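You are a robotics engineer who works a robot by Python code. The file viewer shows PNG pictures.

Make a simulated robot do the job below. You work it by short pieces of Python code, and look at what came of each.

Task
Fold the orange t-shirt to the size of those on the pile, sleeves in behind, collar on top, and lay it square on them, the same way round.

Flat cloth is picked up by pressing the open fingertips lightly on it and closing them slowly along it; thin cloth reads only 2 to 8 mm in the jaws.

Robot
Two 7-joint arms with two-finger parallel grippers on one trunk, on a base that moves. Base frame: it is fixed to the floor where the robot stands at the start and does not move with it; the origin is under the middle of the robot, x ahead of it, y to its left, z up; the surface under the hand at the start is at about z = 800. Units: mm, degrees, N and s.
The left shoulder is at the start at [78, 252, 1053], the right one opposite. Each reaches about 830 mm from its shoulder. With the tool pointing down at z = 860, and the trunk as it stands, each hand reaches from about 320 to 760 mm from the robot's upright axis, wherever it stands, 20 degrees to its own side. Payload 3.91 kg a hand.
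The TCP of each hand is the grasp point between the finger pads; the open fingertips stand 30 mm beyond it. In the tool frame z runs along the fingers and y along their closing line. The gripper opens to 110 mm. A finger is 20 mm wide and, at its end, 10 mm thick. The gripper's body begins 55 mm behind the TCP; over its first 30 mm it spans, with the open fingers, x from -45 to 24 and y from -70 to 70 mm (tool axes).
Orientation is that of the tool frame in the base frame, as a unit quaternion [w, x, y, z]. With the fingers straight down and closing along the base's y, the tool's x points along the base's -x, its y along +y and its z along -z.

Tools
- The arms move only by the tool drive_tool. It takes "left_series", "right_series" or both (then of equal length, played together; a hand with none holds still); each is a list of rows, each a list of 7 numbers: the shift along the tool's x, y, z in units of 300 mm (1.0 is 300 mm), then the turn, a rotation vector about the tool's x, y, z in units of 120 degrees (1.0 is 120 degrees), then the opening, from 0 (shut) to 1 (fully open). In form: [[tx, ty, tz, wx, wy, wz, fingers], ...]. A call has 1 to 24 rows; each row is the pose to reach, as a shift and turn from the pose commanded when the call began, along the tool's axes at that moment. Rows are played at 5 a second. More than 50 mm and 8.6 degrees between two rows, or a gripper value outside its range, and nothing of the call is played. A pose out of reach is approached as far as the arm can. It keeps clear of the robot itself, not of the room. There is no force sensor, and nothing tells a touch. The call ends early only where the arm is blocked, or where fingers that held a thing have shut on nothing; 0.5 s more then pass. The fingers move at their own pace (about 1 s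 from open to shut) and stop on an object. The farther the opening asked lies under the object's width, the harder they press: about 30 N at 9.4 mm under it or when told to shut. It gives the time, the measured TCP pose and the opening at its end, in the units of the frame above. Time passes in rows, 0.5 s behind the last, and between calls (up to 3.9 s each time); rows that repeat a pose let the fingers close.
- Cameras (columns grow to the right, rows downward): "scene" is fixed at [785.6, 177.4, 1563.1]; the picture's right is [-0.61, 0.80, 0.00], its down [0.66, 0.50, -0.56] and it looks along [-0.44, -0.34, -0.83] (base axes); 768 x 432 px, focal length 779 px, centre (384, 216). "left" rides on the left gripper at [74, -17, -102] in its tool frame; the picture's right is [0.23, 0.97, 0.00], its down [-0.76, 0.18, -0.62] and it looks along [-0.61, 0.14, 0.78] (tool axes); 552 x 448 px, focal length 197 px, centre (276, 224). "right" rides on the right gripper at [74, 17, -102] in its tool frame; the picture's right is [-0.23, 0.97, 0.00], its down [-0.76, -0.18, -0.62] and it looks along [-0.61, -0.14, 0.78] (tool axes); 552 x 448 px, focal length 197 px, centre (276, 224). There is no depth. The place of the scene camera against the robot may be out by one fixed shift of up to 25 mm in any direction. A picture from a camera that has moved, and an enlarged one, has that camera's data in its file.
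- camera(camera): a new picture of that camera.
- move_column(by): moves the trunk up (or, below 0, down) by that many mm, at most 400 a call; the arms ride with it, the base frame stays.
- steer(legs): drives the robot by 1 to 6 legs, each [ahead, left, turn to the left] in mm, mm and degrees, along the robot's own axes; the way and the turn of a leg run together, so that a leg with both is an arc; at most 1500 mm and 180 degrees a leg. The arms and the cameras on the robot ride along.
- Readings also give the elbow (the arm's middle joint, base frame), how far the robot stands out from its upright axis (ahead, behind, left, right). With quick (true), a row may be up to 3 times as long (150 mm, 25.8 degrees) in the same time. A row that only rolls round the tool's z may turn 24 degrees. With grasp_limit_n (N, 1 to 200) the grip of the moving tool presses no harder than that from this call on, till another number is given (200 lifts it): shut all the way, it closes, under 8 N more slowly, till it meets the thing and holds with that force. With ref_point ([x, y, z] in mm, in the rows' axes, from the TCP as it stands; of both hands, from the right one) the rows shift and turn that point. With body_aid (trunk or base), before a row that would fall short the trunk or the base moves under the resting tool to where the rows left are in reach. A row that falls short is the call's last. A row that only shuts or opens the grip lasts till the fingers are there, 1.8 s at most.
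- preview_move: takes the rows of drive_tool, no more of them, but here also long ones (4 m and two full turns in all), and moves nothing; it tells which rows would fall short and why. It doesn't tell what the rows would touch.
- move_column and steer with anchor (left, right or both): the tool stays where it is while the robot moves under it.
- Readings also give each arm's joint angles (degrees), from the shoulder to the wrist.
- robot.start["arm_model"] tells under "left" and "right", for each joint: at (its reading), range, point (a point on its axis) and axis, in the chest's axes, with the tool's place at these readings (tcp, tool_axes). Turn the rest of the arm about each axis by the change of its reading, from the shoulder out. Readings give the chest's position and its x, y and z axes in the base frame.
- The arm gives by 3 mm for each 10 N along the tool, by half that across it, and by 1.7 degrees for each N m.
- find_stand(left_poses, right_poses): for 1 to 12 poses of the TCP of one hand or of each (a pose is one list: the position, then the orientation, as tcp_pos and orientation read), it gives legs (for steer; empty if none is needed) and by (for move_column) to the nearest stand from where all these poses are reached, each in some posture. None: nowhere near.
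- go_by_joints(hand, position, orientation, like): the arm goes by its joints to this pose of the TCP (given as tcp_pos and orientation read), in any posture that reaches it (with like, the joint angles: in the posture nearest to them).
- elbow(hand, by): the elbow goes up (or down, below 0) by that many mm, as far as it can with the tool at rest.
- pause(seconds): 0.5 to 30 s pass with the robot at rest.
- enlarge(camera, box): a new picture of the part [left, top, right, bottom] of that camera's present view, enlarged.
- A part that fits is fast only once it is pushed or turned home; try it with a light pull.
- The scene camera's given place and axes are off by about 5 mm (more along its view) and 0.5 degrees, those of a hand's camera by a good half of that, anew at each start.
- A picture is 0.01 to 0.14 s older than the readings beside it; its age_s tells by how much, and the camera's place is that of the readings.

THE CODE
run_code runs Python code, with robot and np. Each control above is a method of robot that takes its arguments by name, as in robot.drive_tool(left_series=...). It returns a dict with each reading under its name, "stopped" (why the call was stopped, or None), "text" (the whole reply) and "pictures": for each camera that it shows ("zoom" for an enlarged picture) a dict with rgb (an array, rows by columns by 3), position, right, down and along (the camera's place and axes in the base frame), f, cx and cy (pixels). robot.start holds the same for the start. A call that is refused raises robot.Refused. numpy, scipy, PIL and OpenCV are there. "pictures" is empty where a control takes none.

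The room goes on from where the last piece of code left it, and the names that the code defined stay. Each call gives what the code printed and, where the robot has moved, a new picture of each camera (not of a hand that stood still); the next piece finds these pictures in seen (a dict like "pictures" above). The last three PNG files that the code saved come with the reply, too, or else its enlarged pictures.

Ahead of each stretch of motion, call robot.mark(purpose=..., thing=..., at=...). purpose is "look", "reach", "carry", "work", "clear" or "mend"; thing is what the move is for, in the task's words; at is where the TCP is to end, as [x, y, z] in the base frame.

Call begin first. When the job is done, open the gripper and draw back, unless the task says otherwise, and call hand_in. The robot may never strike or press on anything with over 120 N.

Request:
begin()

```text
The code runs in /workdir/runs/start0.
time_s: 0.0
left_tcp_pos: [351.6, 112.2, 1079.6]
left_orientation: [-0.001, -0.003, 1.0, -0.002]
left_opening: 110.0
left_joint angles: [153.7, 34.1, -81.5, 119.3, 125.4, -98.4, 90.4]
left_elbow: [327.1, 413.9, 1206.1]
right_tcp_pos: [500.1, -367.6, 1033.4]
right_orientation: [0.0, 0.001, 1.0, 0.001]
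right_opening: 110.0
right_joint angles: [-3.8, 126.8, 45.6, 97.0, 118.9, -89.0, 31.6]
right_elbow: [224.1, -506.1, 1214.2]
trunk travel left (down, up): [-315.0, 199.0]
robot x, y, heading: [1.4, 0.0, 0.2]
stands out: [550.0, 310.0, 480.0, 580.0]
chest position: [61.5, -0.0, 1063.4]
chest axes: [[0.8404, 0.0, -0.5419], [0.0, 1.0, 0.0], [0.5419, 0.0, 0.8404]]
at 0 s; pictures: scene, right, left
```

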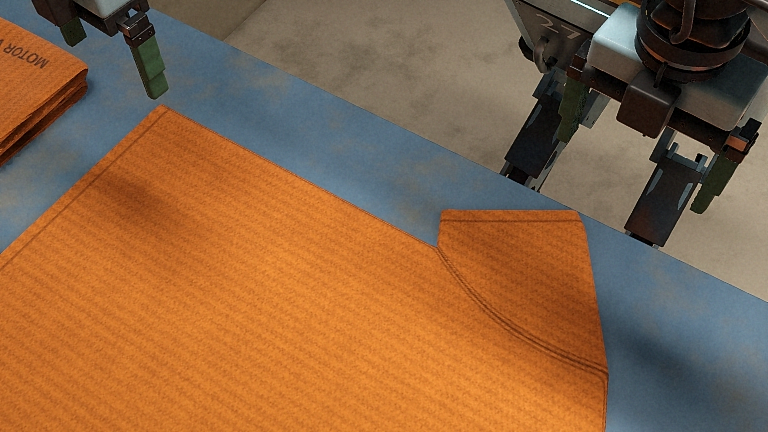

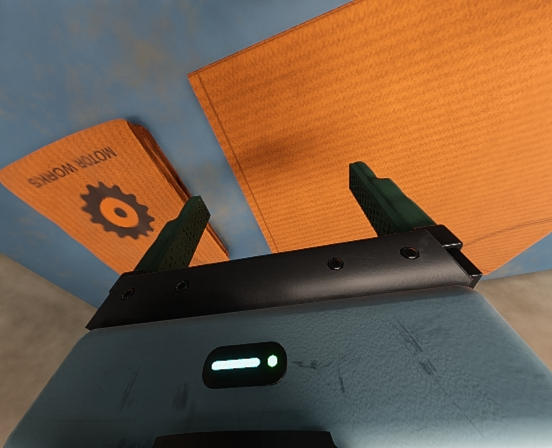

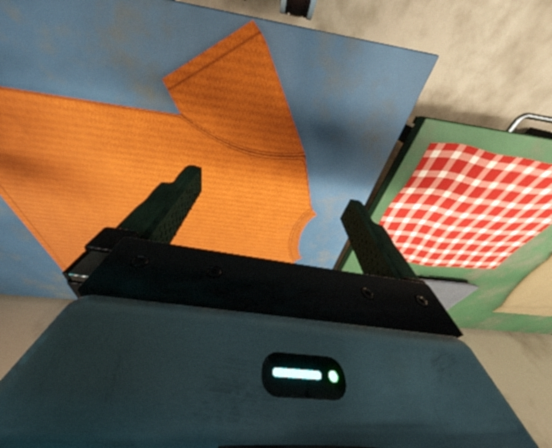

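```python
import numpy as np, cv2, json
from PIL import Image
print(robot.start.keys())
for k,v in robot.start.items():
    if k not in ('pictures','text'): print(k, v)
P0=robot.start['pictures']
for k,p in P0.items():
    print(k,{a:(np.round(b,4).tolist() if a!='rgb' else b.shape) for a,b in p.items()})
def ray(p,u,v):
    d=np.array(p['along'])+np.array(p['right'])*(u-p['cx'])/p['f']+np.array(p['down'])*(v-p['cy'])/p['f']
    return d/np.linalg.norm(d)
def bp(p,u,v,z=800):
    d=ray(p,u,v);o=np.array(p['position']);return o+d*(z-o[2])/d[2]
def proj(p,X):
    X=np.asarray(X,float)-np.array(p['position']);w=X@np.array(p['along'])
    return np.stack([p['cx']+p['f']*(X@np.array(p['right']))/w,p['cy']+p['f']*(X@np.array(p['down']))/w],-1),w
def ortho(p,z=800,xr=(100,1100),yr=(-1000,600),s=1.0,grid=True):
    xs=np.arange(xr[1],xr[0],-1/s);ys=np.arange(yr[1],yr[0],-1/s)
    X,Y=np.meshgrid(xs,ys,indexing='ij')
    uv,w=proj(p,np.stack([X,Y,np.full_like(X,z)],-1))
    uv[w<=0]=-10
    im=cv2.remap(np.ascontiguousarray(p['rgb']),uv[...,0].astype(np.float32),uv[...,1].astype(np.float32),cv2.INTER_LINEAR)
    if grid:
        for x in range(int(np.ceil(xr[0]/100))*100,int(xr[1])+1,100):
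            r=int((xr[1]-x)*s);cv2.line(im,(0,r),(im.shape[1],r),(255,255,255),1);cv2.putText(im,str(x),(2,r-2),0,0.45,(255,255,0),1)
        for y in range(int(np.ceil(yr[0]/100))*100,int(yr[1])+1,100):
            c=int((yr[1]-y)*s);cv2.line(im,(c,0),(c,im.shape[0]),(255,255,255),1);cv2.putText(im,str(y),(c+2,12),0,0.45,(255,255,0),1)
    return im
for k in P0: Image.fromarray(ortho(P0[k],s=0.8)).save(f'o_{k}.png')
```

```text
dict_keys(['stopped', 'text', 'time_s', 'left_tcp_pos', 'left_orientation', 'left_opening', 'left_joint angles', 'left_elbow', 'right_tcp_pos', 'right_orientation', 'right_opening', 'right_joint angles', 'right_elbow', 'trunk travel left (down, up)', 'robot x, y, heading', 'stands out', 'chest position', 'chest axes', 'pictures', 'arm_model'])
stopped None
time_s 0.0
left_tcp_pos [351.6, 112.2, 1079.6]
left_orientation [-0.001, -0.003, 1.0, -0.002]
left_opening 110.0
left_joint angles [153.7, 34.1, -81.5, 119.3, 125.4, -98.4, 90.4]
left_elbow [327.1, 413.9, 1206.1]
right_tcp_pos [500.1, -367.6, 1033.4]
right_orientation [0.0, 0.001, 1.0, 0.001]
right_opening 110.0
right_joint angles [-3.8, 126.8, 45.6, 97.0, 118.9, -89.0, 31.6]
right_elbow [224.1, -506.1, 1214.2]
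trunk travel left (down, up) [-315.0, 199.0]
robot x, y, heading [1.4, 0.0, 0.2]
stands out [550.0, 310.0, 480.0, 580.0]
chest position [61.5, -0.0, 1063.4]
chest axes [[0.8404, 0.0, -0.5419], [0.0, 1.0, 0.0], [0.5419, 0.0, 0.8404]]
arm_model {'left': {'at': [153.68, 34.1, -81.55, 119.31, 125.38, -98.41, 90.36], 'range': [[-66.0, 170.0], [-23.0, 147.0], [-147.0, 147.0], [2.0, 144.0], [-164.0, 164.0], [-115.0, 115.0], [-172.0, 172.0]], 'point': [[20.0, 182.0, 0.0], [20.0, 252.0, 0.0], [56.7, 308.0, 74.1], [145.6, 414.0, 263.9], [149.0, 319.5, 304.0], [132.3, 112.9, 330.6], [162.0, 112.7, 284.3]], 'axis': [[0.0, -1.0, 0.0], [-0.8963, 0.0, 0.4434], [-0.3672, -0.5606, -0.7422], [0.9231, -0.1218, -0.3647], [0.0802, 0.9887, -0.127], [-0.8411, -0.0012, -0.5409], [-0.5409, 0.004, 0.8411]], 'slides': [False, False, False, False, False, False, False], 'tcp': [235.0, 112.2, 170.7], 'tool_axes': [[-0.8411, -0.0076, -0.5409], [-0.0042, 1.0, -0.0075], [0.5409, -0.004, -0.8411]]}, 'right': {'at': [-3.79, 126.75, 45.63, 96.98, 118.87, -89.01, 31.59], 'range': [[-66.0, 170.0], [-23.0, 147.0], [-147.0, 147.0], [2.0, 144.0], [-164.0, 164.0], [-115.0, 115.0], [-172.0, 172.0]], 'point': [[20.0, -182.0, 0.0], [20.0, -252.0, 0.0], [24.0, -332.0, 59.6], [55.2, -505.8, 214.4], [130.4, -476.8, 278.3], [281.9, -367.8, 372.0], [311.8, -367.7, 325.8]], 'axis': [[0.0, -1.0, 0.0], [-0.9978, 0.0, 0.0661], [0.0396, -0.8013, 0.597], [-0.6762, 0.4184, 0.6064], [0.7254, 0.5219, 0.4488], [0.4392, -0.853, 0.2821], [0.5426, 0.0015, -0.84]], 'slides': [False, False, False, False, False, False, False], 'tcp': [385.0, -367.5, 212.4], 'tool_axes': [[-0.84, 0.0021, -0.5426], [0.001, 1.0, 0.0024], [0.5426, 0.0015, -0.84]]}}
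scene {'position': [785.6, 177.4, 1563.1], 'right': [-0.6052, 0.7961, 0.0], 'down': [0.6609, 0.5024, -0.5575], 'along': [-0.4438, -0.3374, -0.8302], 'f': 779.1, 'cx': 384.0, 'cy': 216.0, 'age_s': 0.033, 'rgb': (432, 768, 3)}
right {'position': [426.5, -350.2, 1135.5], 'right': [0.2291, 0.9734, 0.0018], 'down': [0.7607, -0.1802, 0.6236], 'along': [0.6073, -0.1415, -0.7818], 'f': 197.3, 'cx': 276.0, 'cy': 224.0, 'age_s': 0.038, 'rgb': (448, 552, 3)}
left {'position': [278.3, 94.7, 1182.6], 'right': [-0.2347, 0.9721, -0.0034], 'down': [0.7609, 0.1858, 0.6218], 'along': [0.605, 0.1434, -0.7832], 'f': 197.3, 'cx': 276.0, 'cy': 224.0, 'age_s': 0.036, 'rgb': (448, 552, 3)}
at 0 s; pictures: o_scene.png, o_right.png, o_left.png
```

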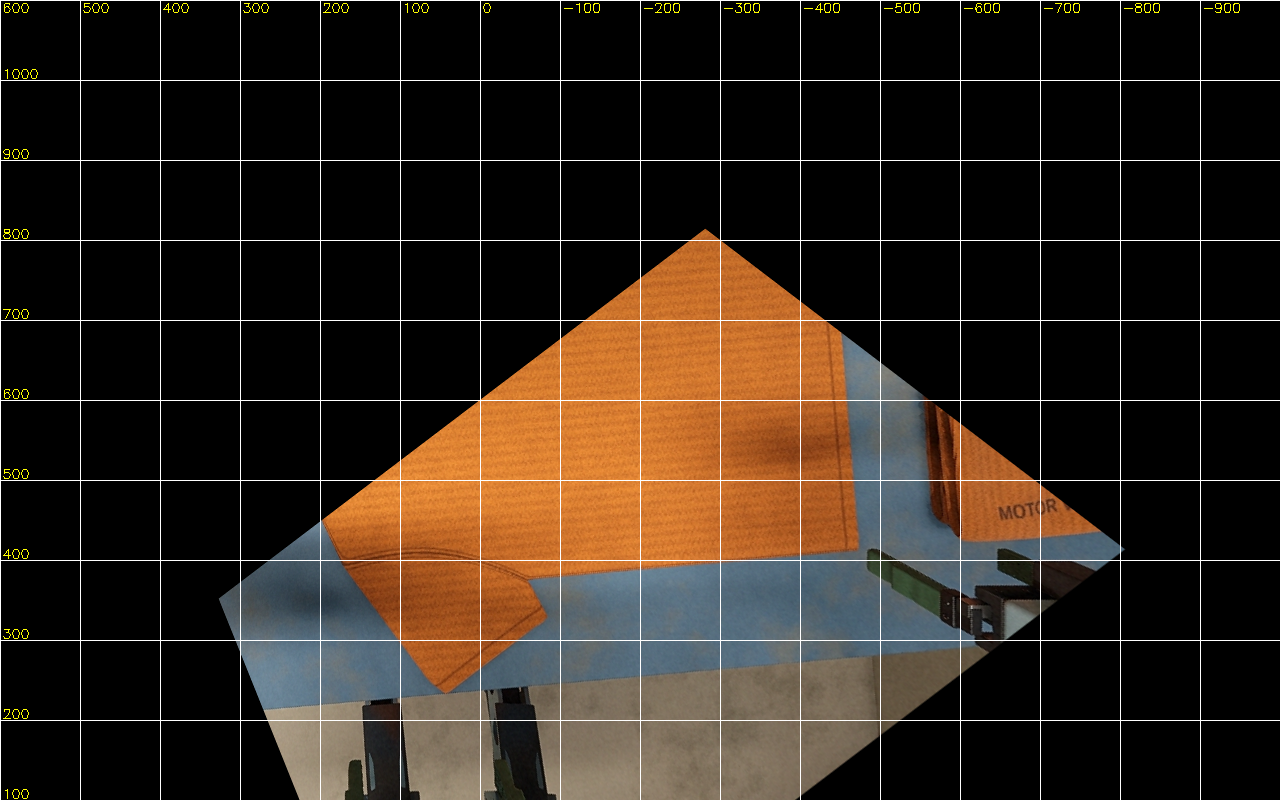

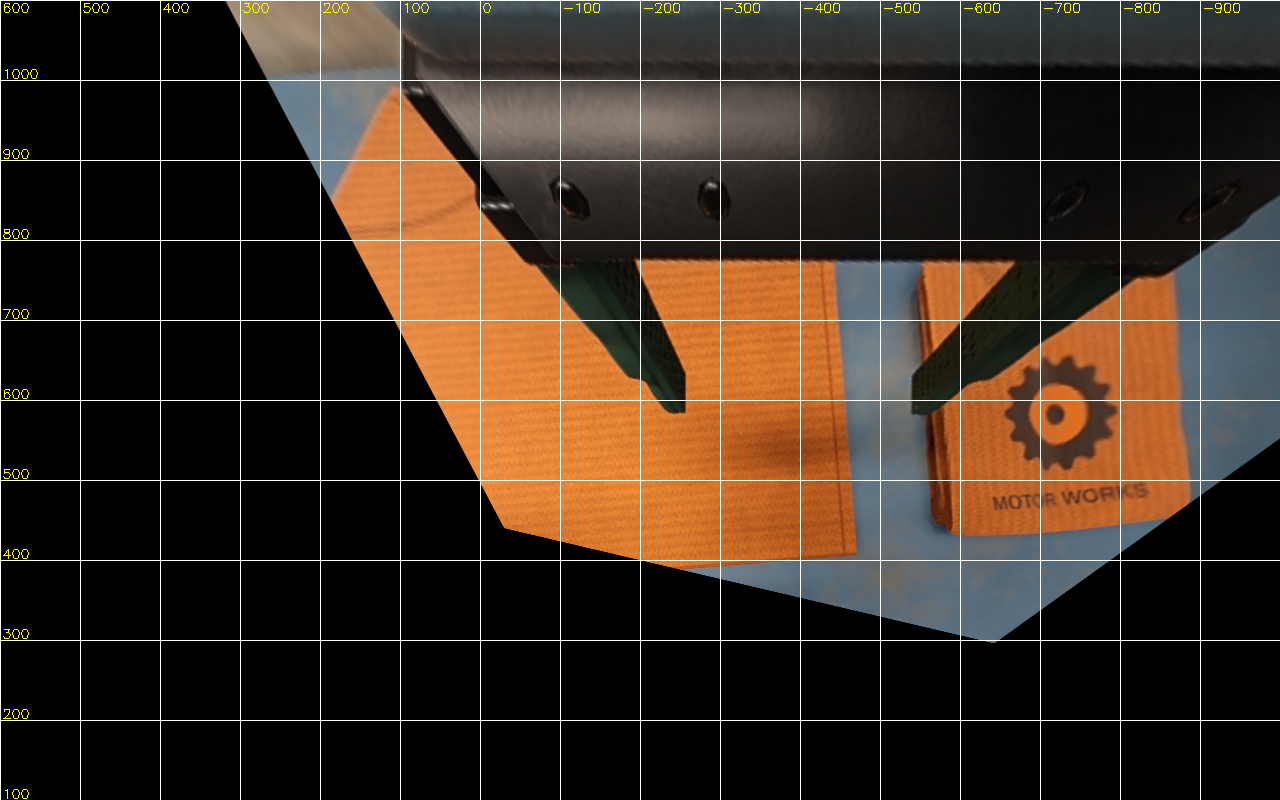

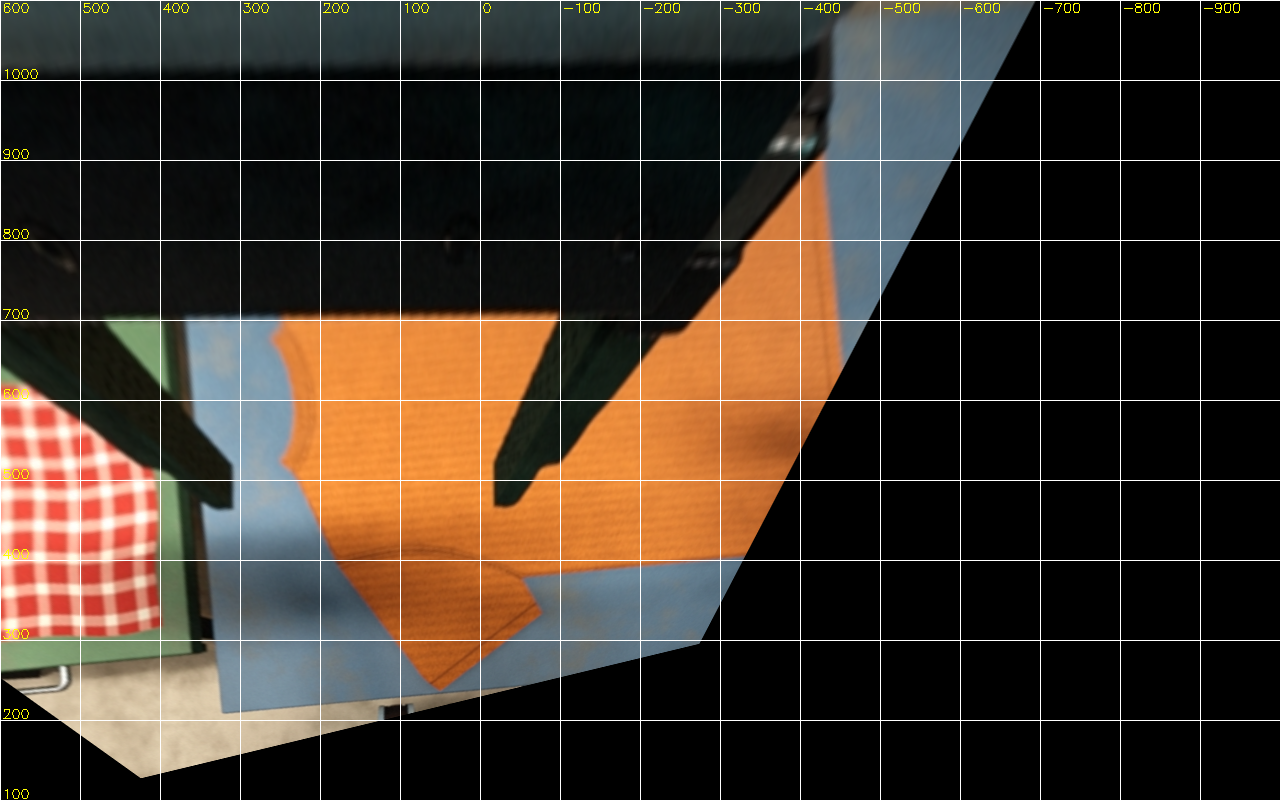

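```python
z1=robot.enlarge(camera='right',box=[0,100,250,300])['pictures']['zoom']
z2=robot.enlarge(camera='scene',box=[0,0,200,180])['pictures']['zoom']
z3=robot.enlarge(camera='left',box=[240,130,380,290])['pictures']['zoom']
for z in (z1,z2,z3): print({a:(np.round(b,4).tolist() if a!='rgb' else b.shape) for a,b in z.items()})
```

```text
{'position': [426.5, -350.2, 1135.5], 'right': [0.2291, 0.9734, 0.0018], 'down': [0.7607, -0.1802, 0.6236], 'along': [0.6073, -0.1415, -0.7818], 'f': 435.7, 'cx': 609.4, 'cy': 277.0, 'age_s': 0.038, 'rgb': (448, 552, 3)}
{'position': [785.6, 177.4, 1563.1], 'right': [-0.6052, 0.7961, 0.0], 'down': [0.6609, 0.5024, -0.5575], 'along': [-0.4438, -0.3374, -0.8302], 'f': 1869.8, 'cx': 921.6, 'cy': 518.4, 'age_s': 0.033, 'rgb': (432, 768, 3)}
{'position': [278.3, 94.7, 1182.6], 'right': [-0.2347, 0.9721, -0.0034], 'down': [0.7609, 0.1858, 0.6218], 'along': [0.605, 0.1434, -0.7832], 'f': 552.5, 'cx': 180.8, 'cy': 263.2, 'age_s': 0.036, 'rgb': (448, 552, 3)}
at 0 s; pictures: 002_zoom.png, 003_zoom.png, 004_zoom.png
```

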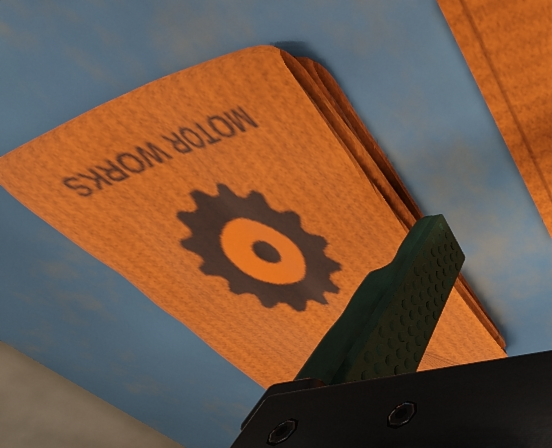

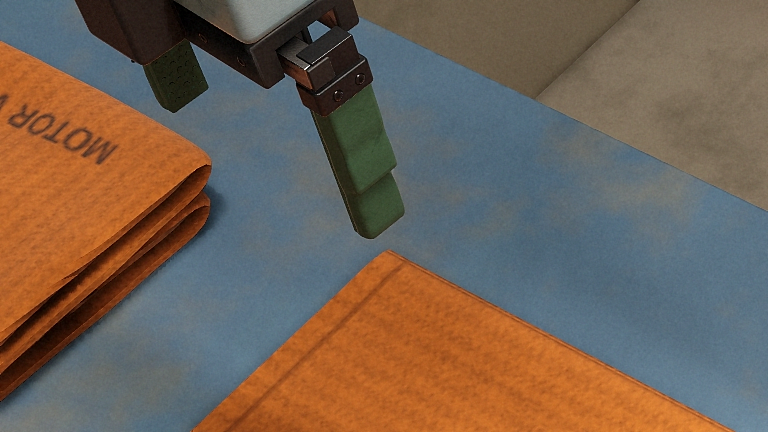

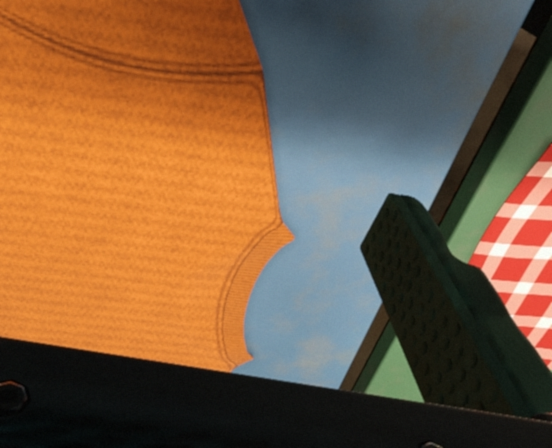

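```python
def tri(obs):
    A=np.zeros((3,3));b=np.zeros(3)
    for p,u,v in obs:
        d=ray(p,u,v);M=np.eye(3)-np.outer(d,d);A+=M;b+=M@np.array(p['position'])
    X=np.linalg.solve(A,b)
    return X.round(1),[round(float(np.linalg.norm(np.cross(X-np.array(p['position']),ray(p,u,v)))),1) for p,u,v in obs]
print('hem corner',tri([(z1,433,-1),(z2,388,250)]))
print('hem corner',bp(P0['right'],188,74),bp(z2,388,250))
print('armpit',tri([(P0['scene'],438,246),(P0['left'],181,114)]),bp(P0['scene'],438,246),bp(P0['left'],181,114))
print('sleeve tip',tri([(P0['scene'],580,210),(P0['left'],254,20)]),bp(P0['scene'],580,210),bp(P0['left'],254,20))
print('sleeve low',tri([(P0['scene'],441,210),(P0['left'],162,78)]),bp(P0['scene'],441,210),bp(P0['left'],162,78))
print('shoulder',tri([(P0['scene'],608,374),(z3,262,70)]),bp(P0['scene'],608,374),bp(z3,262,70))
print('collar',bp(z3,294,238),bp(z3,253,357),bp(z3,246,310),bp(z3,281,220))
print('M',tri([(z1,249,106),(z2,118,146)]))
zs=[robot.enlarge(camera='right',box=b)['pictures']['zoom'] for b in ([60,100,200,214],[130,190,250,290],[0,130,130,300])]
```

```text
hem corner (array([ 429.5, -455.2,  825.3]), [7.0, 7.0])
hem corner [ 406.9536532  -467.30771087  800.        ] [ 413.33629904 -470.27746241  800.        ]
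armpit (array([376.7, -52.8, 804.7]), [3.8, 3.8]) [373.16934834 -58.13912582 800.        ] [377.92709135 -50.52736876 800.        ]
sleeve tip (array([237.9,  51.4, 810.7]), [2.4, 2.4]) [230.17287551  47.1295016  800.        ] [236.55274393  52.54078939 800.        ]
sleeve low (array([332.5, -79.6, 802. ]), [3.6, 3.6]) [329.93622923 -84.10249757 800.        ] [333.02314101 -76.59383988 800.        ]
shoulder (array([394.6, 175.3, 802.8]), [3.4, 3.4]) [394.22663254 172.03910733 800.        ] [394.64410309 179.27234179 800.        ]
collar [524.27704133 252.07023252 800.        ] [675.24953331 265.08768456 800.        ] [614.2219963  238.04716648 800.        ] [509.45922521 234.96076627 800.        ]
M (array([ 463.2, -615.7,  827.9]), [2.7, 2.7])
at 0 s; pictures: 005_zoom.png, 006_zoom.png, 007_zoom.png
```

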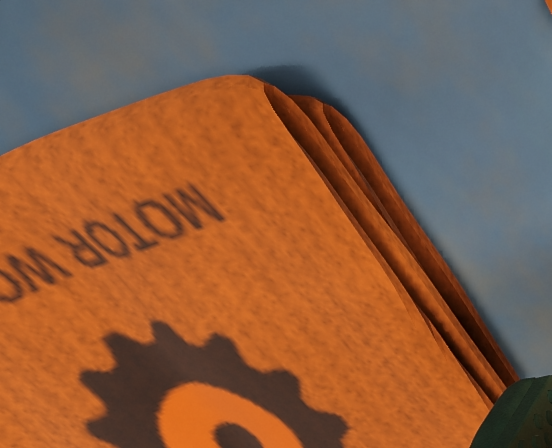

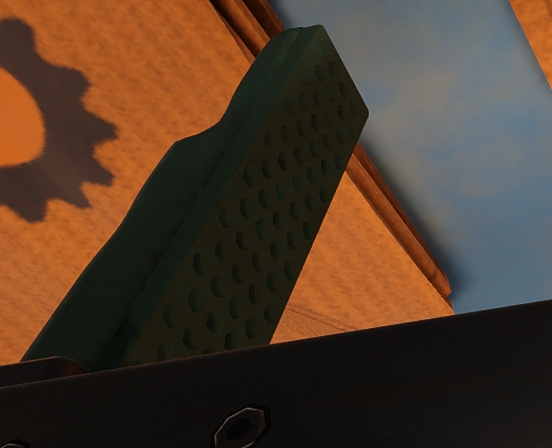

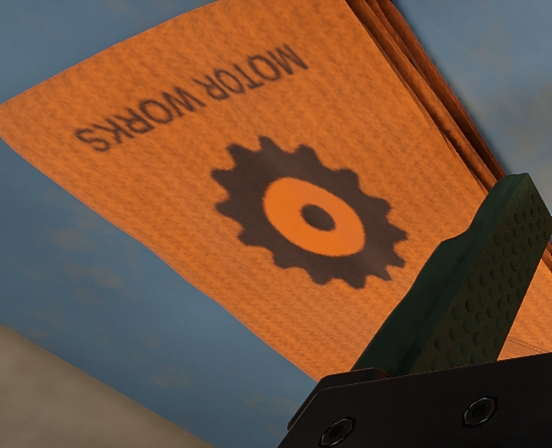

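```python
def mosaic(ps,z,xr,yr,s,grid=True):
    out=None
    for p in ps:
        im=ortho(p,z,xr,yr,s,grid=False)
        ones=dict(p);ones['rgb']=np.full_like(p['rgb'],255)
        m=ortho(ones,z,xr,yr,s,grid=False)[...,0]>254
        if out is None: out=im
        else: out[m]=im[m]
    if grid: drawgrid(out,xr,yr,s)
    return out
def drawgrid(im,xr,yr,s,step=50):
    ov=im.copy()
    for x in range(int(np.ceil(xr[0]/step))*step,int(xr[1])+1,step):
        r=int((xr[1]-x)*s);cv2.line(ov,(0,r),(im.shape[1],r),(255,255,255),1)
    for y in range(int(np.ceil(yr[0]/step))*step,int(yr[1])+1,step):
        c=int((yr[1]-y)*s);cv2.line(ov,(c,0),(c,im.shape[0]),(255,255,255),1)
    im[:]=(0.65*im+0.35*ov).astype(np.uint8)
    for x in range(int(np.ceil(xr[0]/step))*step,int(xr[1])+1,step):
        cv2.putText(im,str(x),(2,int((xr[1]-x)*s)-2),0,0.4,(255,255,0),1)
    for y in range(int(np.ceil(yr[0]/step))*step,int(yr[1])+1,step):
        cv2.putText(im,str(y),(int((yr[1]-y)*s)+2,12),0,0.4,(255,255,0),1)
Image.fromarray(mosaic([P0['right'],z1]+zs,830,(380,850),(-920,-400),2)).save('a.png')
Image.fromarray(mosaic([z2],830,(380,850),(-920,-400),2)).save('b.png')
from scipy.spatial.transform import Rotation as Rot, Slerp
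def q2R(q): return Rot.from_quat([q[1],q[2],q[3],q[0]])
def R2q(R): q=R.as_quat(); return [q[3],q[0],q[1],q[2]]
Rdown=q2R([0,0,1,0])
def ori(yaw=0,lean=0,leandir=0):
    # yaw about base z; then fingers lean by 'lean' deg so that they point toward azimuth leandir
    a=np.radians(leandir); ax=np.array([np.sin(a),-np.cos(a),0])
    return Rot.from_rotvec(ax*np.radians(lean))*Rot.from_euler('z',yaw,degrees=True)*Rdown
print(ori(0,30,0).apply([0,0,1]))
def pose(p,R): return list(map(float,p))+list(map(float,R2q(R)))
for nm,L,Rr in [('near',[pose([270,40,830],ori(5)),pose([700,80,840],ori(5))],[pose([430,-450,830],ori(5)),pose([620,-430,840],ori(5))]),
                ('far',[pose([960,100,830],ori(5))],[pose([890,-400,830],ori(5))]),
                ('far lean',[pose([940,100,825],ori(5,40,5))],[pose([870,-400,825],ori(5,40,5))]),
                ]:
    print(nm,robot.find_stand(left_poses=L,right_poses=Rr)['text'])
```

```text
[ 0.5        0.        -0.8660254]
near legs: [[225.0, -450.0, 0.0]]
by: 100.0
far legs: None
by: None
far lean legs: [[225.0, -150.0, 0.0]]
by: 100.0
at 0 s; pictures: scene, a.png, b.png
```

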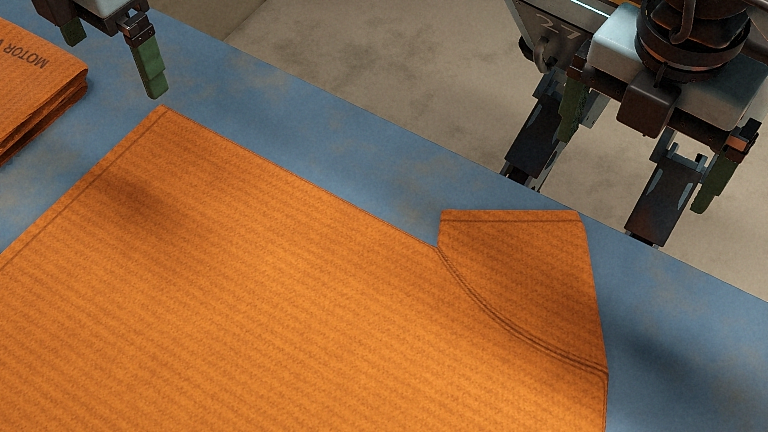

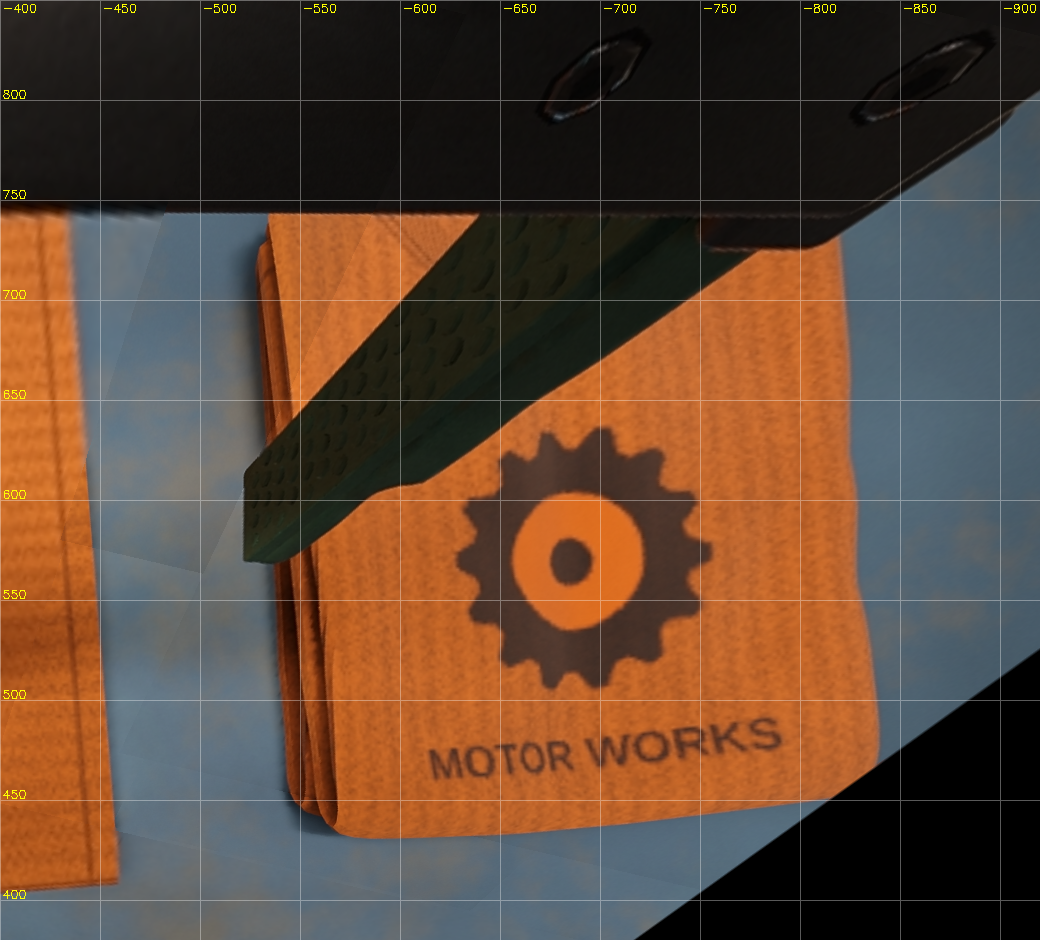

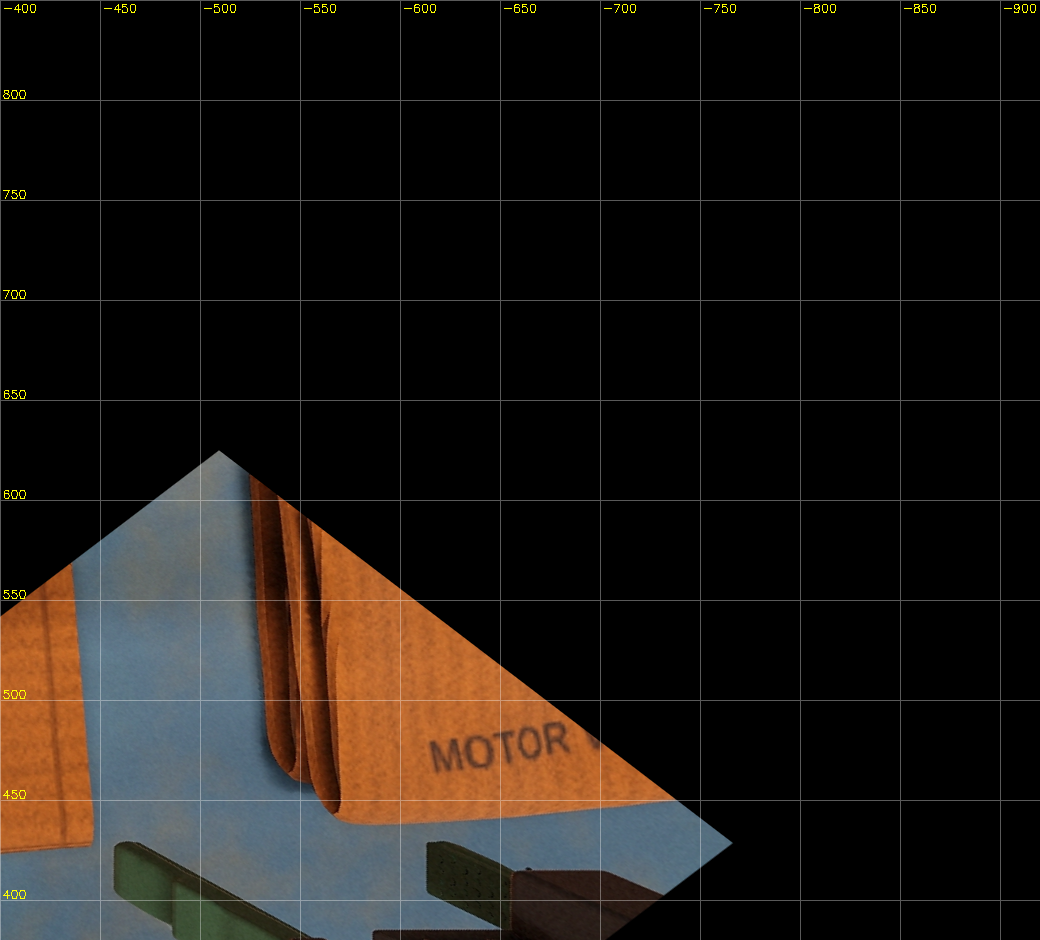

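```python
zb=robot.enlarge(camera='scene',box=[440,0,768,260])['pictures']['zoom']
zl=robot.enlarge(camera='left',box=[220,0,360,70])['pictures']['zoom']
Image.fromarray(zb['rgb']).resize((1536,864),Image.LANCZOS).save('a.png')
Image.fromarray(zl['rgb']).save('b.png')
Image.fromarray(mosaic([P0['scene'],zb],800,(-250,350),(-400,400),1.5)).save('c.png')
AM=robot.start['arm_model']
def fk(h,q,full=False):
    m=AM[h];R=np.eye(3);t=np.zeros(3);pts=[];axs=[]
    for i in range(7):
        p=np.array(m['point'][i]);a=np.array(m['axis'][i]);a=a/np.linalg.norm(a)
        pts.append(R@p+t);axs.append(R@a)
        Ri=Rot.from_rotvec(a*np.radians(q[i]-m['at'][i])).as_matrix()
        t=R@(p-Ri@p)+t;R=R@Ri
    P=R@np.array(m['tcp'])+t;A=R@np.array(m['tool_axes']).T
    return (P,A,np.array(pts),np.array(axs)) if full else (P,A)
CA=np.array(robot.start['chest axes']).T;CP=np.array(robot.start['chest position'])
for h in ('left','right'):
    P,A=fk(h,AM[h]['at']);print(CA@P+CP,np.round(CA@A,2))
import inspect
print([m for m in dir(robot) if not m.startswith('_')])
```

```text
[ 351.49633  112.2     1079.50978] [[-1.   -0.01 -0.  ]
 [-0.01  1.   -0.  ]
 [ 0.   -0.   -1.  ]]
[ 500.15356 -367.5     1033.26946] [[-1.  0.  0.]
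 [ 0.  1.  0.]
 [-0.  0. -1.]]
['Refused', 'start']
at 0 s; pictures: a.png, b.png, c.png
```

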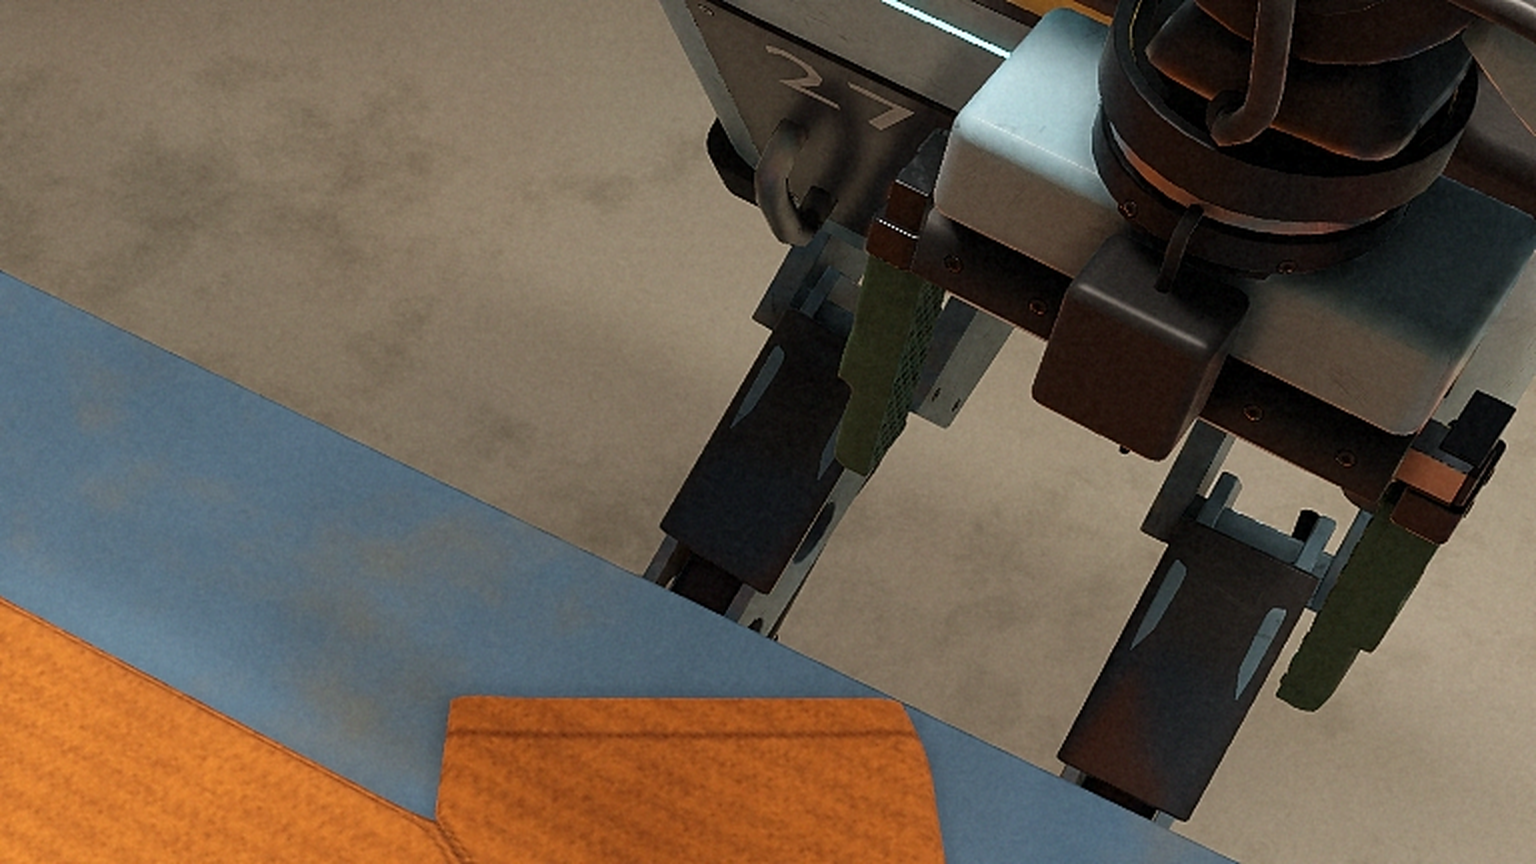

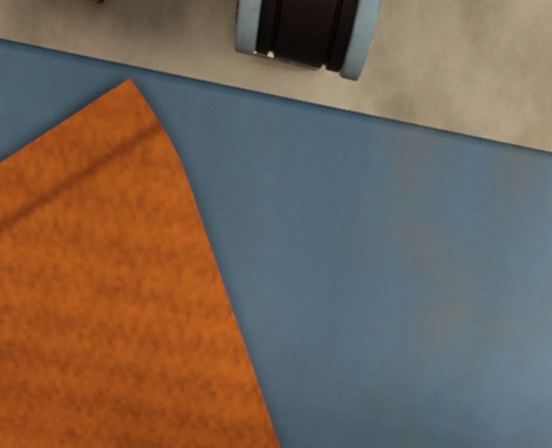

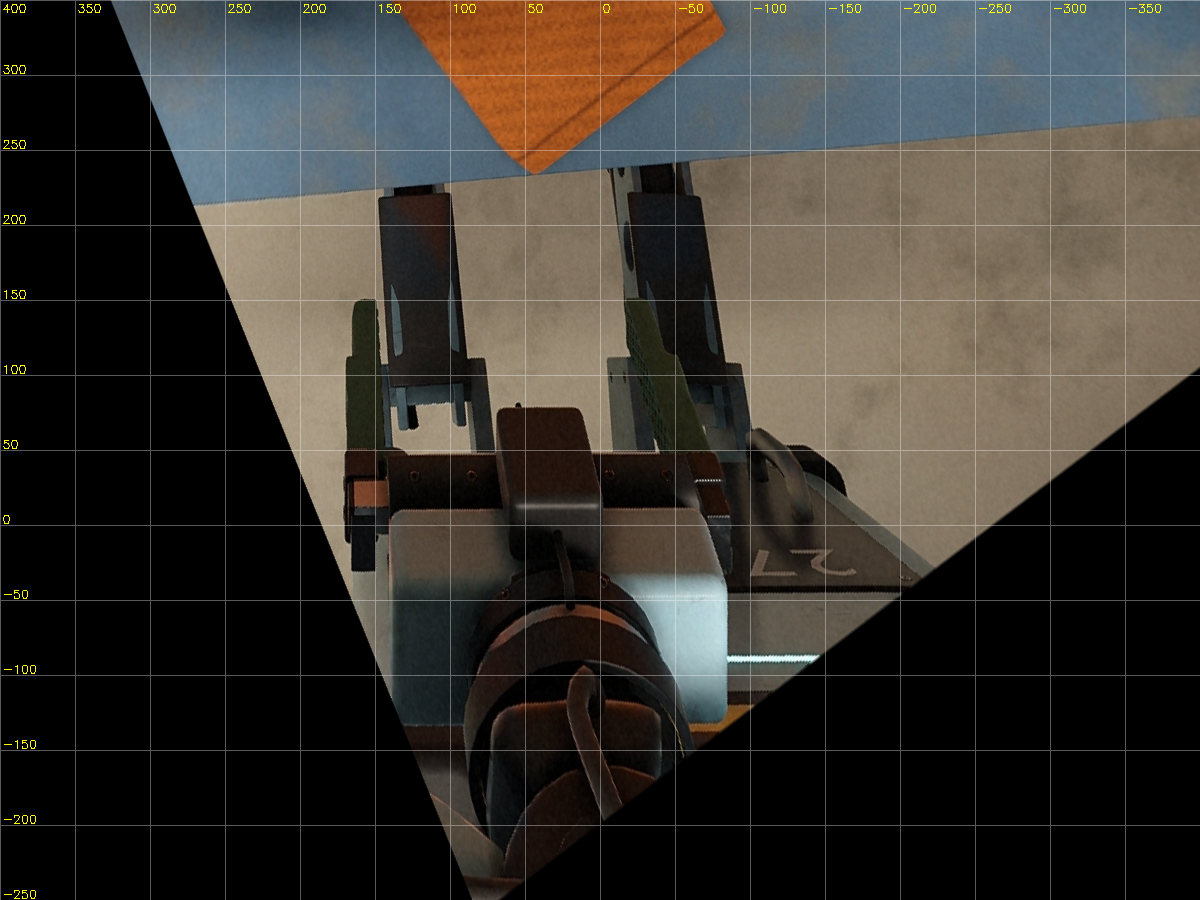

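```python
TH=5.0
Rt=Rot.from_euler('z',TH,degrees=True)
def W(v,u,z): return Rt.apply([v,u,z])
def T(p): return Rt.inv().apply(p)
last=robot.start
CMD={h:(np.array(last[h+'_tcp_pos']),q2R(last[h+'_orientation'])) for h in ('left','right')}
def row(h,p,R,op,base=None):
    p0,R0=base or CMD[h]
    return list(map(float,R0.inv().apply(np.array(p)-p0)/300))+list(map(float,(R0.inv()*R).as_rotvec(degrees=True)/120))+[float(np.clip(op/110,0,1))]
def prev(h,poses):
    r=robot.preview_move(**{h+'_series':[row(h,p,R,50) for p,R in poses]})
    return r['text']
# poses relative to the base as it stands
print('L',prev('left',[([490,245,900],ori(-90)),([490,245,828],ori(-90)),([320,245,880],ori(-90)),([500,245,1000],ori(-90)),([680,245,850],ori(-90)),([705,245,828],ori(-90))]))
print('R-90',prev('right',[([600,-245,900],ori(-90)),([600,-245,828],ori(-90)),([420,-245,860],ori(-90)),([500,-245,900],ori(-90)),([680,-245,850],ori(-90))]))
print('R+90',prev('right',[([600,-245,900],ori(90)),([600,-245,828],ori(90)),([420,-245,860],ori(90)),([500,-245,900],ori(90)),([680,-245,850],ori(90))]))
from scipy.optimize import least_squares
def ik_all(h,p,R,n=25,seed=0,chest=None):
    cp,ca=chest or (CP,CA)
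    pc=ca.T@(np.array(p,float)-cp);Rc=ca.T@R.as_matrix()
    lo,hi=np.array(AM[h]['range']).T;rng=np.random.default_rng(seed);out=[]
    def f(q):
        P,A=fk(h,q);return np.r_[P-pc,200*(A-Rc).ravel()]
    for i in range(n):
        q0=np.array(AM[h]['at']) if i==0 else lo+(hi-lo)*rng.uniform(.15,.85,7)
        s=least_squares(f,q0,bounds=(lo,hi),max_nfev=60)
        if np.linalg.norm(s.fun)<3: out.append(s.x)
    return out
np.set_printoptions(suppress=True,precision=1,linewidth=160)
for h,p,R in [('left',[490,245,828],ori(-90)),('left',[320,245,880],ori(-90)),('right',[600,-245,828],ori(-90))]:
    print(h,p)
    for q in ik_all(h,p,R,8): print(q,CA@fk(h,q,True)[2][3]+CP)
```

```text
L left hand would fall short: row 3 (row 3: joint 4 at its end (1 is at the shoulder); short by 15.0 mm and 0.0 degrees; another posture of the arm reaches the last pose; with body_aid the robot looks for a place from which the rows are in reach)
R-90 right hand would fall short: row 5 (row 5: joint 2 at its end (1 is at the shoulder); short by 47.0 mm and 0.0 degrees; another posture of the arm reaches the last pose; with body_aid the robot looks for a place from which the rows are in reach)
R+90 right hand would fall short: row 5 (row 5: joint 2 at its end (1 is at the shoulder); short by 47.0 mm and 0.0 degrees; another posture of the arm reaches the last pose; with body_aid the robot looks for a place from which the rows are in reach)
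left [490, 245, 828]
[119.   51.5 -91.2 110.9  86.3 -86.9 -30.5] [ 308.3  493.9 1036.5]
[ 140.9   47.6 -119.4  110.9   96.1  -71.1  -30.9] [ 314.6  480.  1114.5]
[-30.9 136.4  49.4 110.9 -78.8  63.7 147.9] [ 317.2  464.8 1148.9]
[  89.    44.8  -52.4  110.8 -108.4  109.   145.1] [298.7 469.6 927.3]
left [320, 245, 880]
right [600, -245, 828]
[-41.5 146.2  58.2  81.9 107.1 -69.8 131.4] [ 362.3 -416.2 1115.8]
[ 136.9   34.6 -119.2   81.9  105.2  -71.3  131.9] [ 361.9 -419.3 1108.9]
[  92.4   28.9  -44.8   81.9 -122.6  111.9  -54.2] [ 349.  -394.6  918.4]
[-41.8 146.   58.6  81.9 106.7 -70.1 131.5] [ 362.3 -416.7 1114.6]
[ 109.9   37.4  -75.5   81.9 -101.1   95.   -47.3] [ 354.7 -431.2  997. ]
[124.6  38.  -98.9  81.9 -87.5  82.5 -46.4] [ 358.7 -433.5 1057. ]
[ 108.8   37.2  -73.7   81.9 -102.1   95.9  -47.5] [ 354.4 -430.3  992.6]
at 0 s; pictures: scene
```

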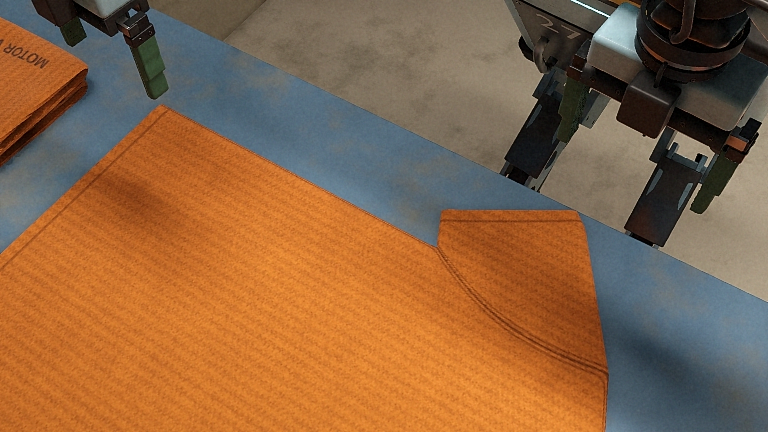

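```python
print('table right edge',[T(bp(P0['right'],u,v)) for u,v in [(0,254),(50,288),(95,318),(490,276),(550,268)]])
print('table left/far',[T(bp(P0['left'],u,v)) for u,v in [(0,295),(70,297),(438,56),(335,268)]])
print('floor line',[T(bp(z2,u,v,0)) for u,v in [(540,95),(638,2)]])
zz=[robot.enlarge(camera='left',box=b)['pictures']['zoom'] for b in ([150,0,300,122],)]
Image.fromarray(mosaic([P0['left'],zz[0]],800,(200,450),(-120,230),3)).save('a.png')
Image.fromarray(mosaic([P0['scene']],800,(200,450),(-120,230),3)).save('b.png')
sols=ik_all('right',[512,-235,900],ori(0),16)
q0=np.array(AM['right']['at'])
for q in sols:
    if q[0]>90 and q[4]>0:
        path=np.array([CA@fk('right',q0+(q-q0)*t)[0]+CP for t in np.linspace(0,1,7)])
        print(q,CA@fk('right',q,True)[2][3]+CP);print(path.T)
```

```text
table right edge [array([  524.5, -1145. ,   800. ]), array([  668.2, -1171.5,   800. ]), array([  849. , -1201.6,   800. ]), array([1009.1,   34.5,  800. ]), array([1019.5,  174.8,  800. ])]
table left/far [array([1045.9, -792.4,  800. ]), array([1021.5, -555.3,  800. ]), array([237.1, 303. , 800. ]), array([726. , 314.5, 800. ])]
floor line [array([ -360.2, -1158.2,     0. ]), array([ -553. , -1158.5,     0. ])]
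[ 145.2   45.4 -113.   105.5  103.4  -79.6   55.8] [ 317.  -469.4 1138.4]
[[ 500.2  451.4  422.9  441.9  478.2  499.   512. ]
 [-367.5 -486.4 -517.2 -460.1 -355.1 -262.7 -235. ]
 [1033.3 1020.9  955.   889.8  866.2  875.3  900. ]]
[ 100.6   41.4  -53.6  105.5   78.6 -114.3   56.4] [ 331.1 -453.8  968.8]
[[ 500.2  452.3  413.1  410.9  442.5  484.   512. ]
 [-367.5 -481.1 -529.9 -511.4 -440.1 -339.7 -235. ]
 [1033.3 1023.8  970.4  904.7  863.   863.5  900. ]]
[ 116.3   46.8  -75.1  105.5   88.4 -101.    58. ] [ 326.4 -474.8 1032.3]
[[ 500.2  453.   417.   420.5  454.4  490.4  512. ]
 [-367.5 -481.2 -525.9 -498.9 -419.6 -320.4 -235. ]
 [1033.3 1024.8  970.2  905.1  868.1  870.7  900. ]]
[ 100.7   41.4  -53.6  105.5   78.7 -114.3   56.4] [ 331.  -453.9  969.1]
[[ 500.2  452.3  413.1  410.9  442.5  484.   512. ]
 [-367.5 -481.1 -529.9 -511.4 -440.  -339.6 -235. ]
 [1033.3 1023.8  970.4  904.7  863.1  863.5  900. ]]
at 0 s; pictures: a.png, b.png
```

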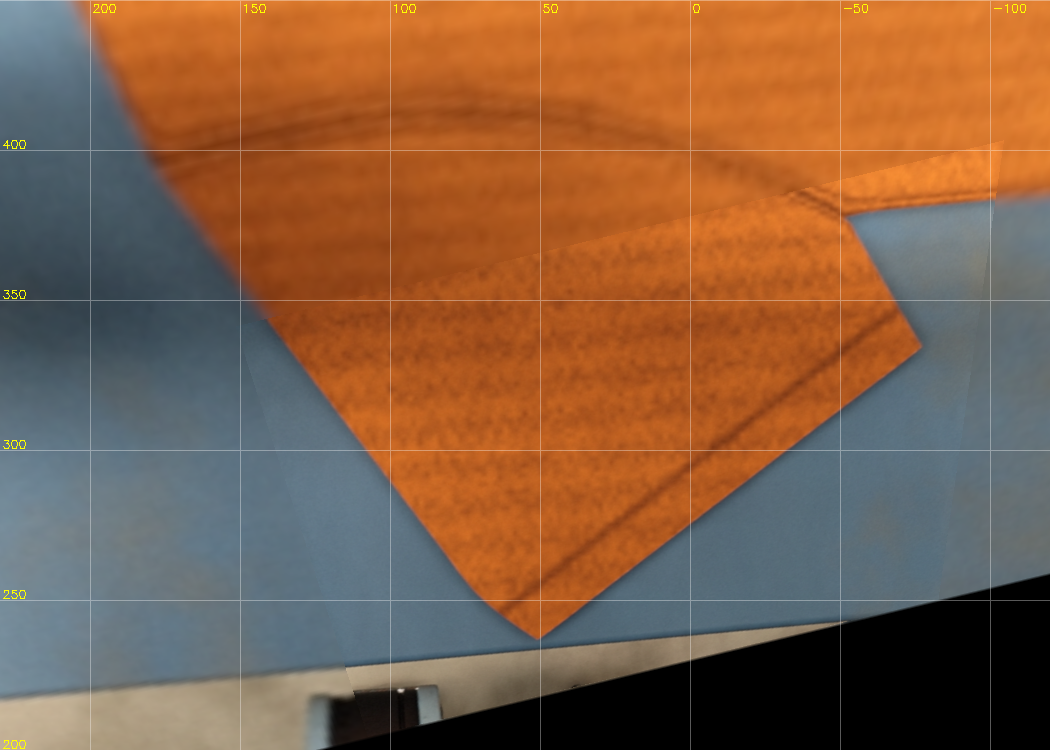

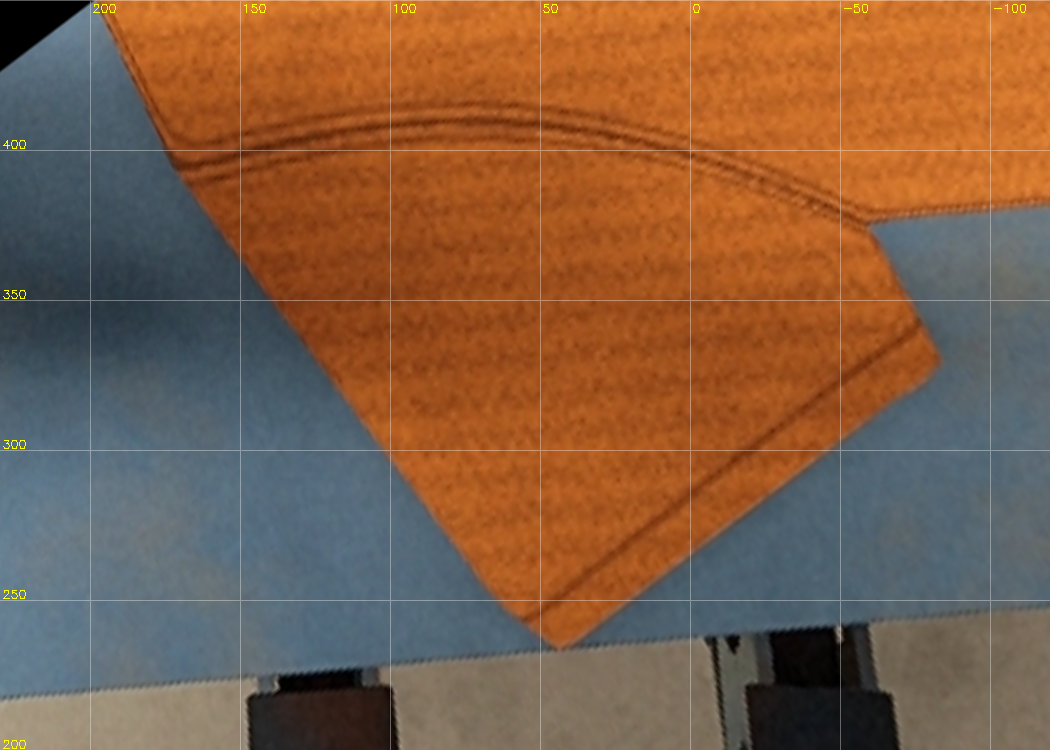

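```python
def sync(r,hands=('left','right')):
    global last
    last=r
    for h in hands: CMD[h]=(np.array(r[h+'_tcp_pos']),q2R(r[h+'_orientation']))
def O(yaw=0,lean=0,dirn=0): return ori(yaw+TH,lean,dirn+TH)   # in table frame
def show(r):
    print('t',r['time_s'],'stopped',r['stopped'],'base',r['robot x, y, heading'],T([*r['robot x, y, heading'][:2],0])[:2])
    for h in ('left','right'):
        print(h,'T',T(r[h+'_tcp_pos']),'err',T(np.array(r[h+'_tcp_pos'])-CMD[h][0]),'open',r[h+'_opening'],'q',r[h+'_joint angles'],'elb',T(r[h+'_elbow']))
def leg_to(v,u,hd=0):
    x,y,a=last['robot x, y, heading'];g=W(v,u,0);d=g[:2]-[x,y]
    turn=TH+hd-a;t=np.radians(turn)
    d=Rot.from_euler('z',-a,degrees=True).apply([*d,0])[:2]
    if abs(t)>1e-4:
        M=np.array([[np.sin(t),-(1-np.cos(t))],[1-np.cos(t),np.sin(t)]])/t;d=np.linalg.solve(M,d)
    return [float(d[0]),float(d[1]),float(turn)]
lg=leg_to(-125,-225);print(lg)
robot.mark(purpose='reach',thing='orange t-shirt, near hem corner and sleeve',at=W(387,-462,930).tolist())
r=robot.steer(legs=[lg]);sync(r);show(r);print(r['text'])
S1=r['pictures']
```

```text
[-116.90107317116299, -230.0408508759666, 4.8]
t 2.5 stopped None base [-110.1, -235.2, 4.8] [-130.2 -224.7]
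left T [ 224.9 -116.  1080.2] err [0. 0. 0.] open 110.0 q [153.7, 34.1, -81.5, 119.3, 125.4, -98.4, 90.4] elb [ 203.1  186.9 1207. ]
right T [ 370.9 -596.5 1033.4] err [0. 0. 0.] open 110.0 q [-3.8, 126.7, 45.6, 97.0, 118.9, -89.0, 31.6] elb [  94.7 -731.9 1214.1]
time_s: 2.5
left_tcp_pos: [234.2, -96.0, 1080.2]
left_orientation: [0.0, -0.044, 0.999, -0.002]
left_opening: 110.0
left_joint angles: [153.7, 34.1, -81.5, 119.3, 125.4, -98.4, 90.4]
left_elbow: [186.0, 203.9, 1207.0]
right_tcp_pos: [421.5, -561.9, 1033.4]
right_orientation: [0.001, -0.039, 0.999, 0.002]
right_opening: 110.0
right_joint angles: [-3.8, 126.7, 45.6, 97.0, 118.9, -89.0, 31.6]
right_elbow: [158.1, -720.9, 1214.1]
trunk travel left (down, up): [-315.0, 199.0]
robot x, y, heading: [-110.1, -235.2, 4.8]
stands out: [550.0, 310.0, 480.0, 590.0]
chest position: [-45.8, -231.2, 1063.5]
chest axes: [[0.838, 0.0688, -0.5413], [-0.0812, 0.9967, 0.0009], [0.5396, 0.0432, 0.8408]]
at 2 s; pictures: scene, right, left
```

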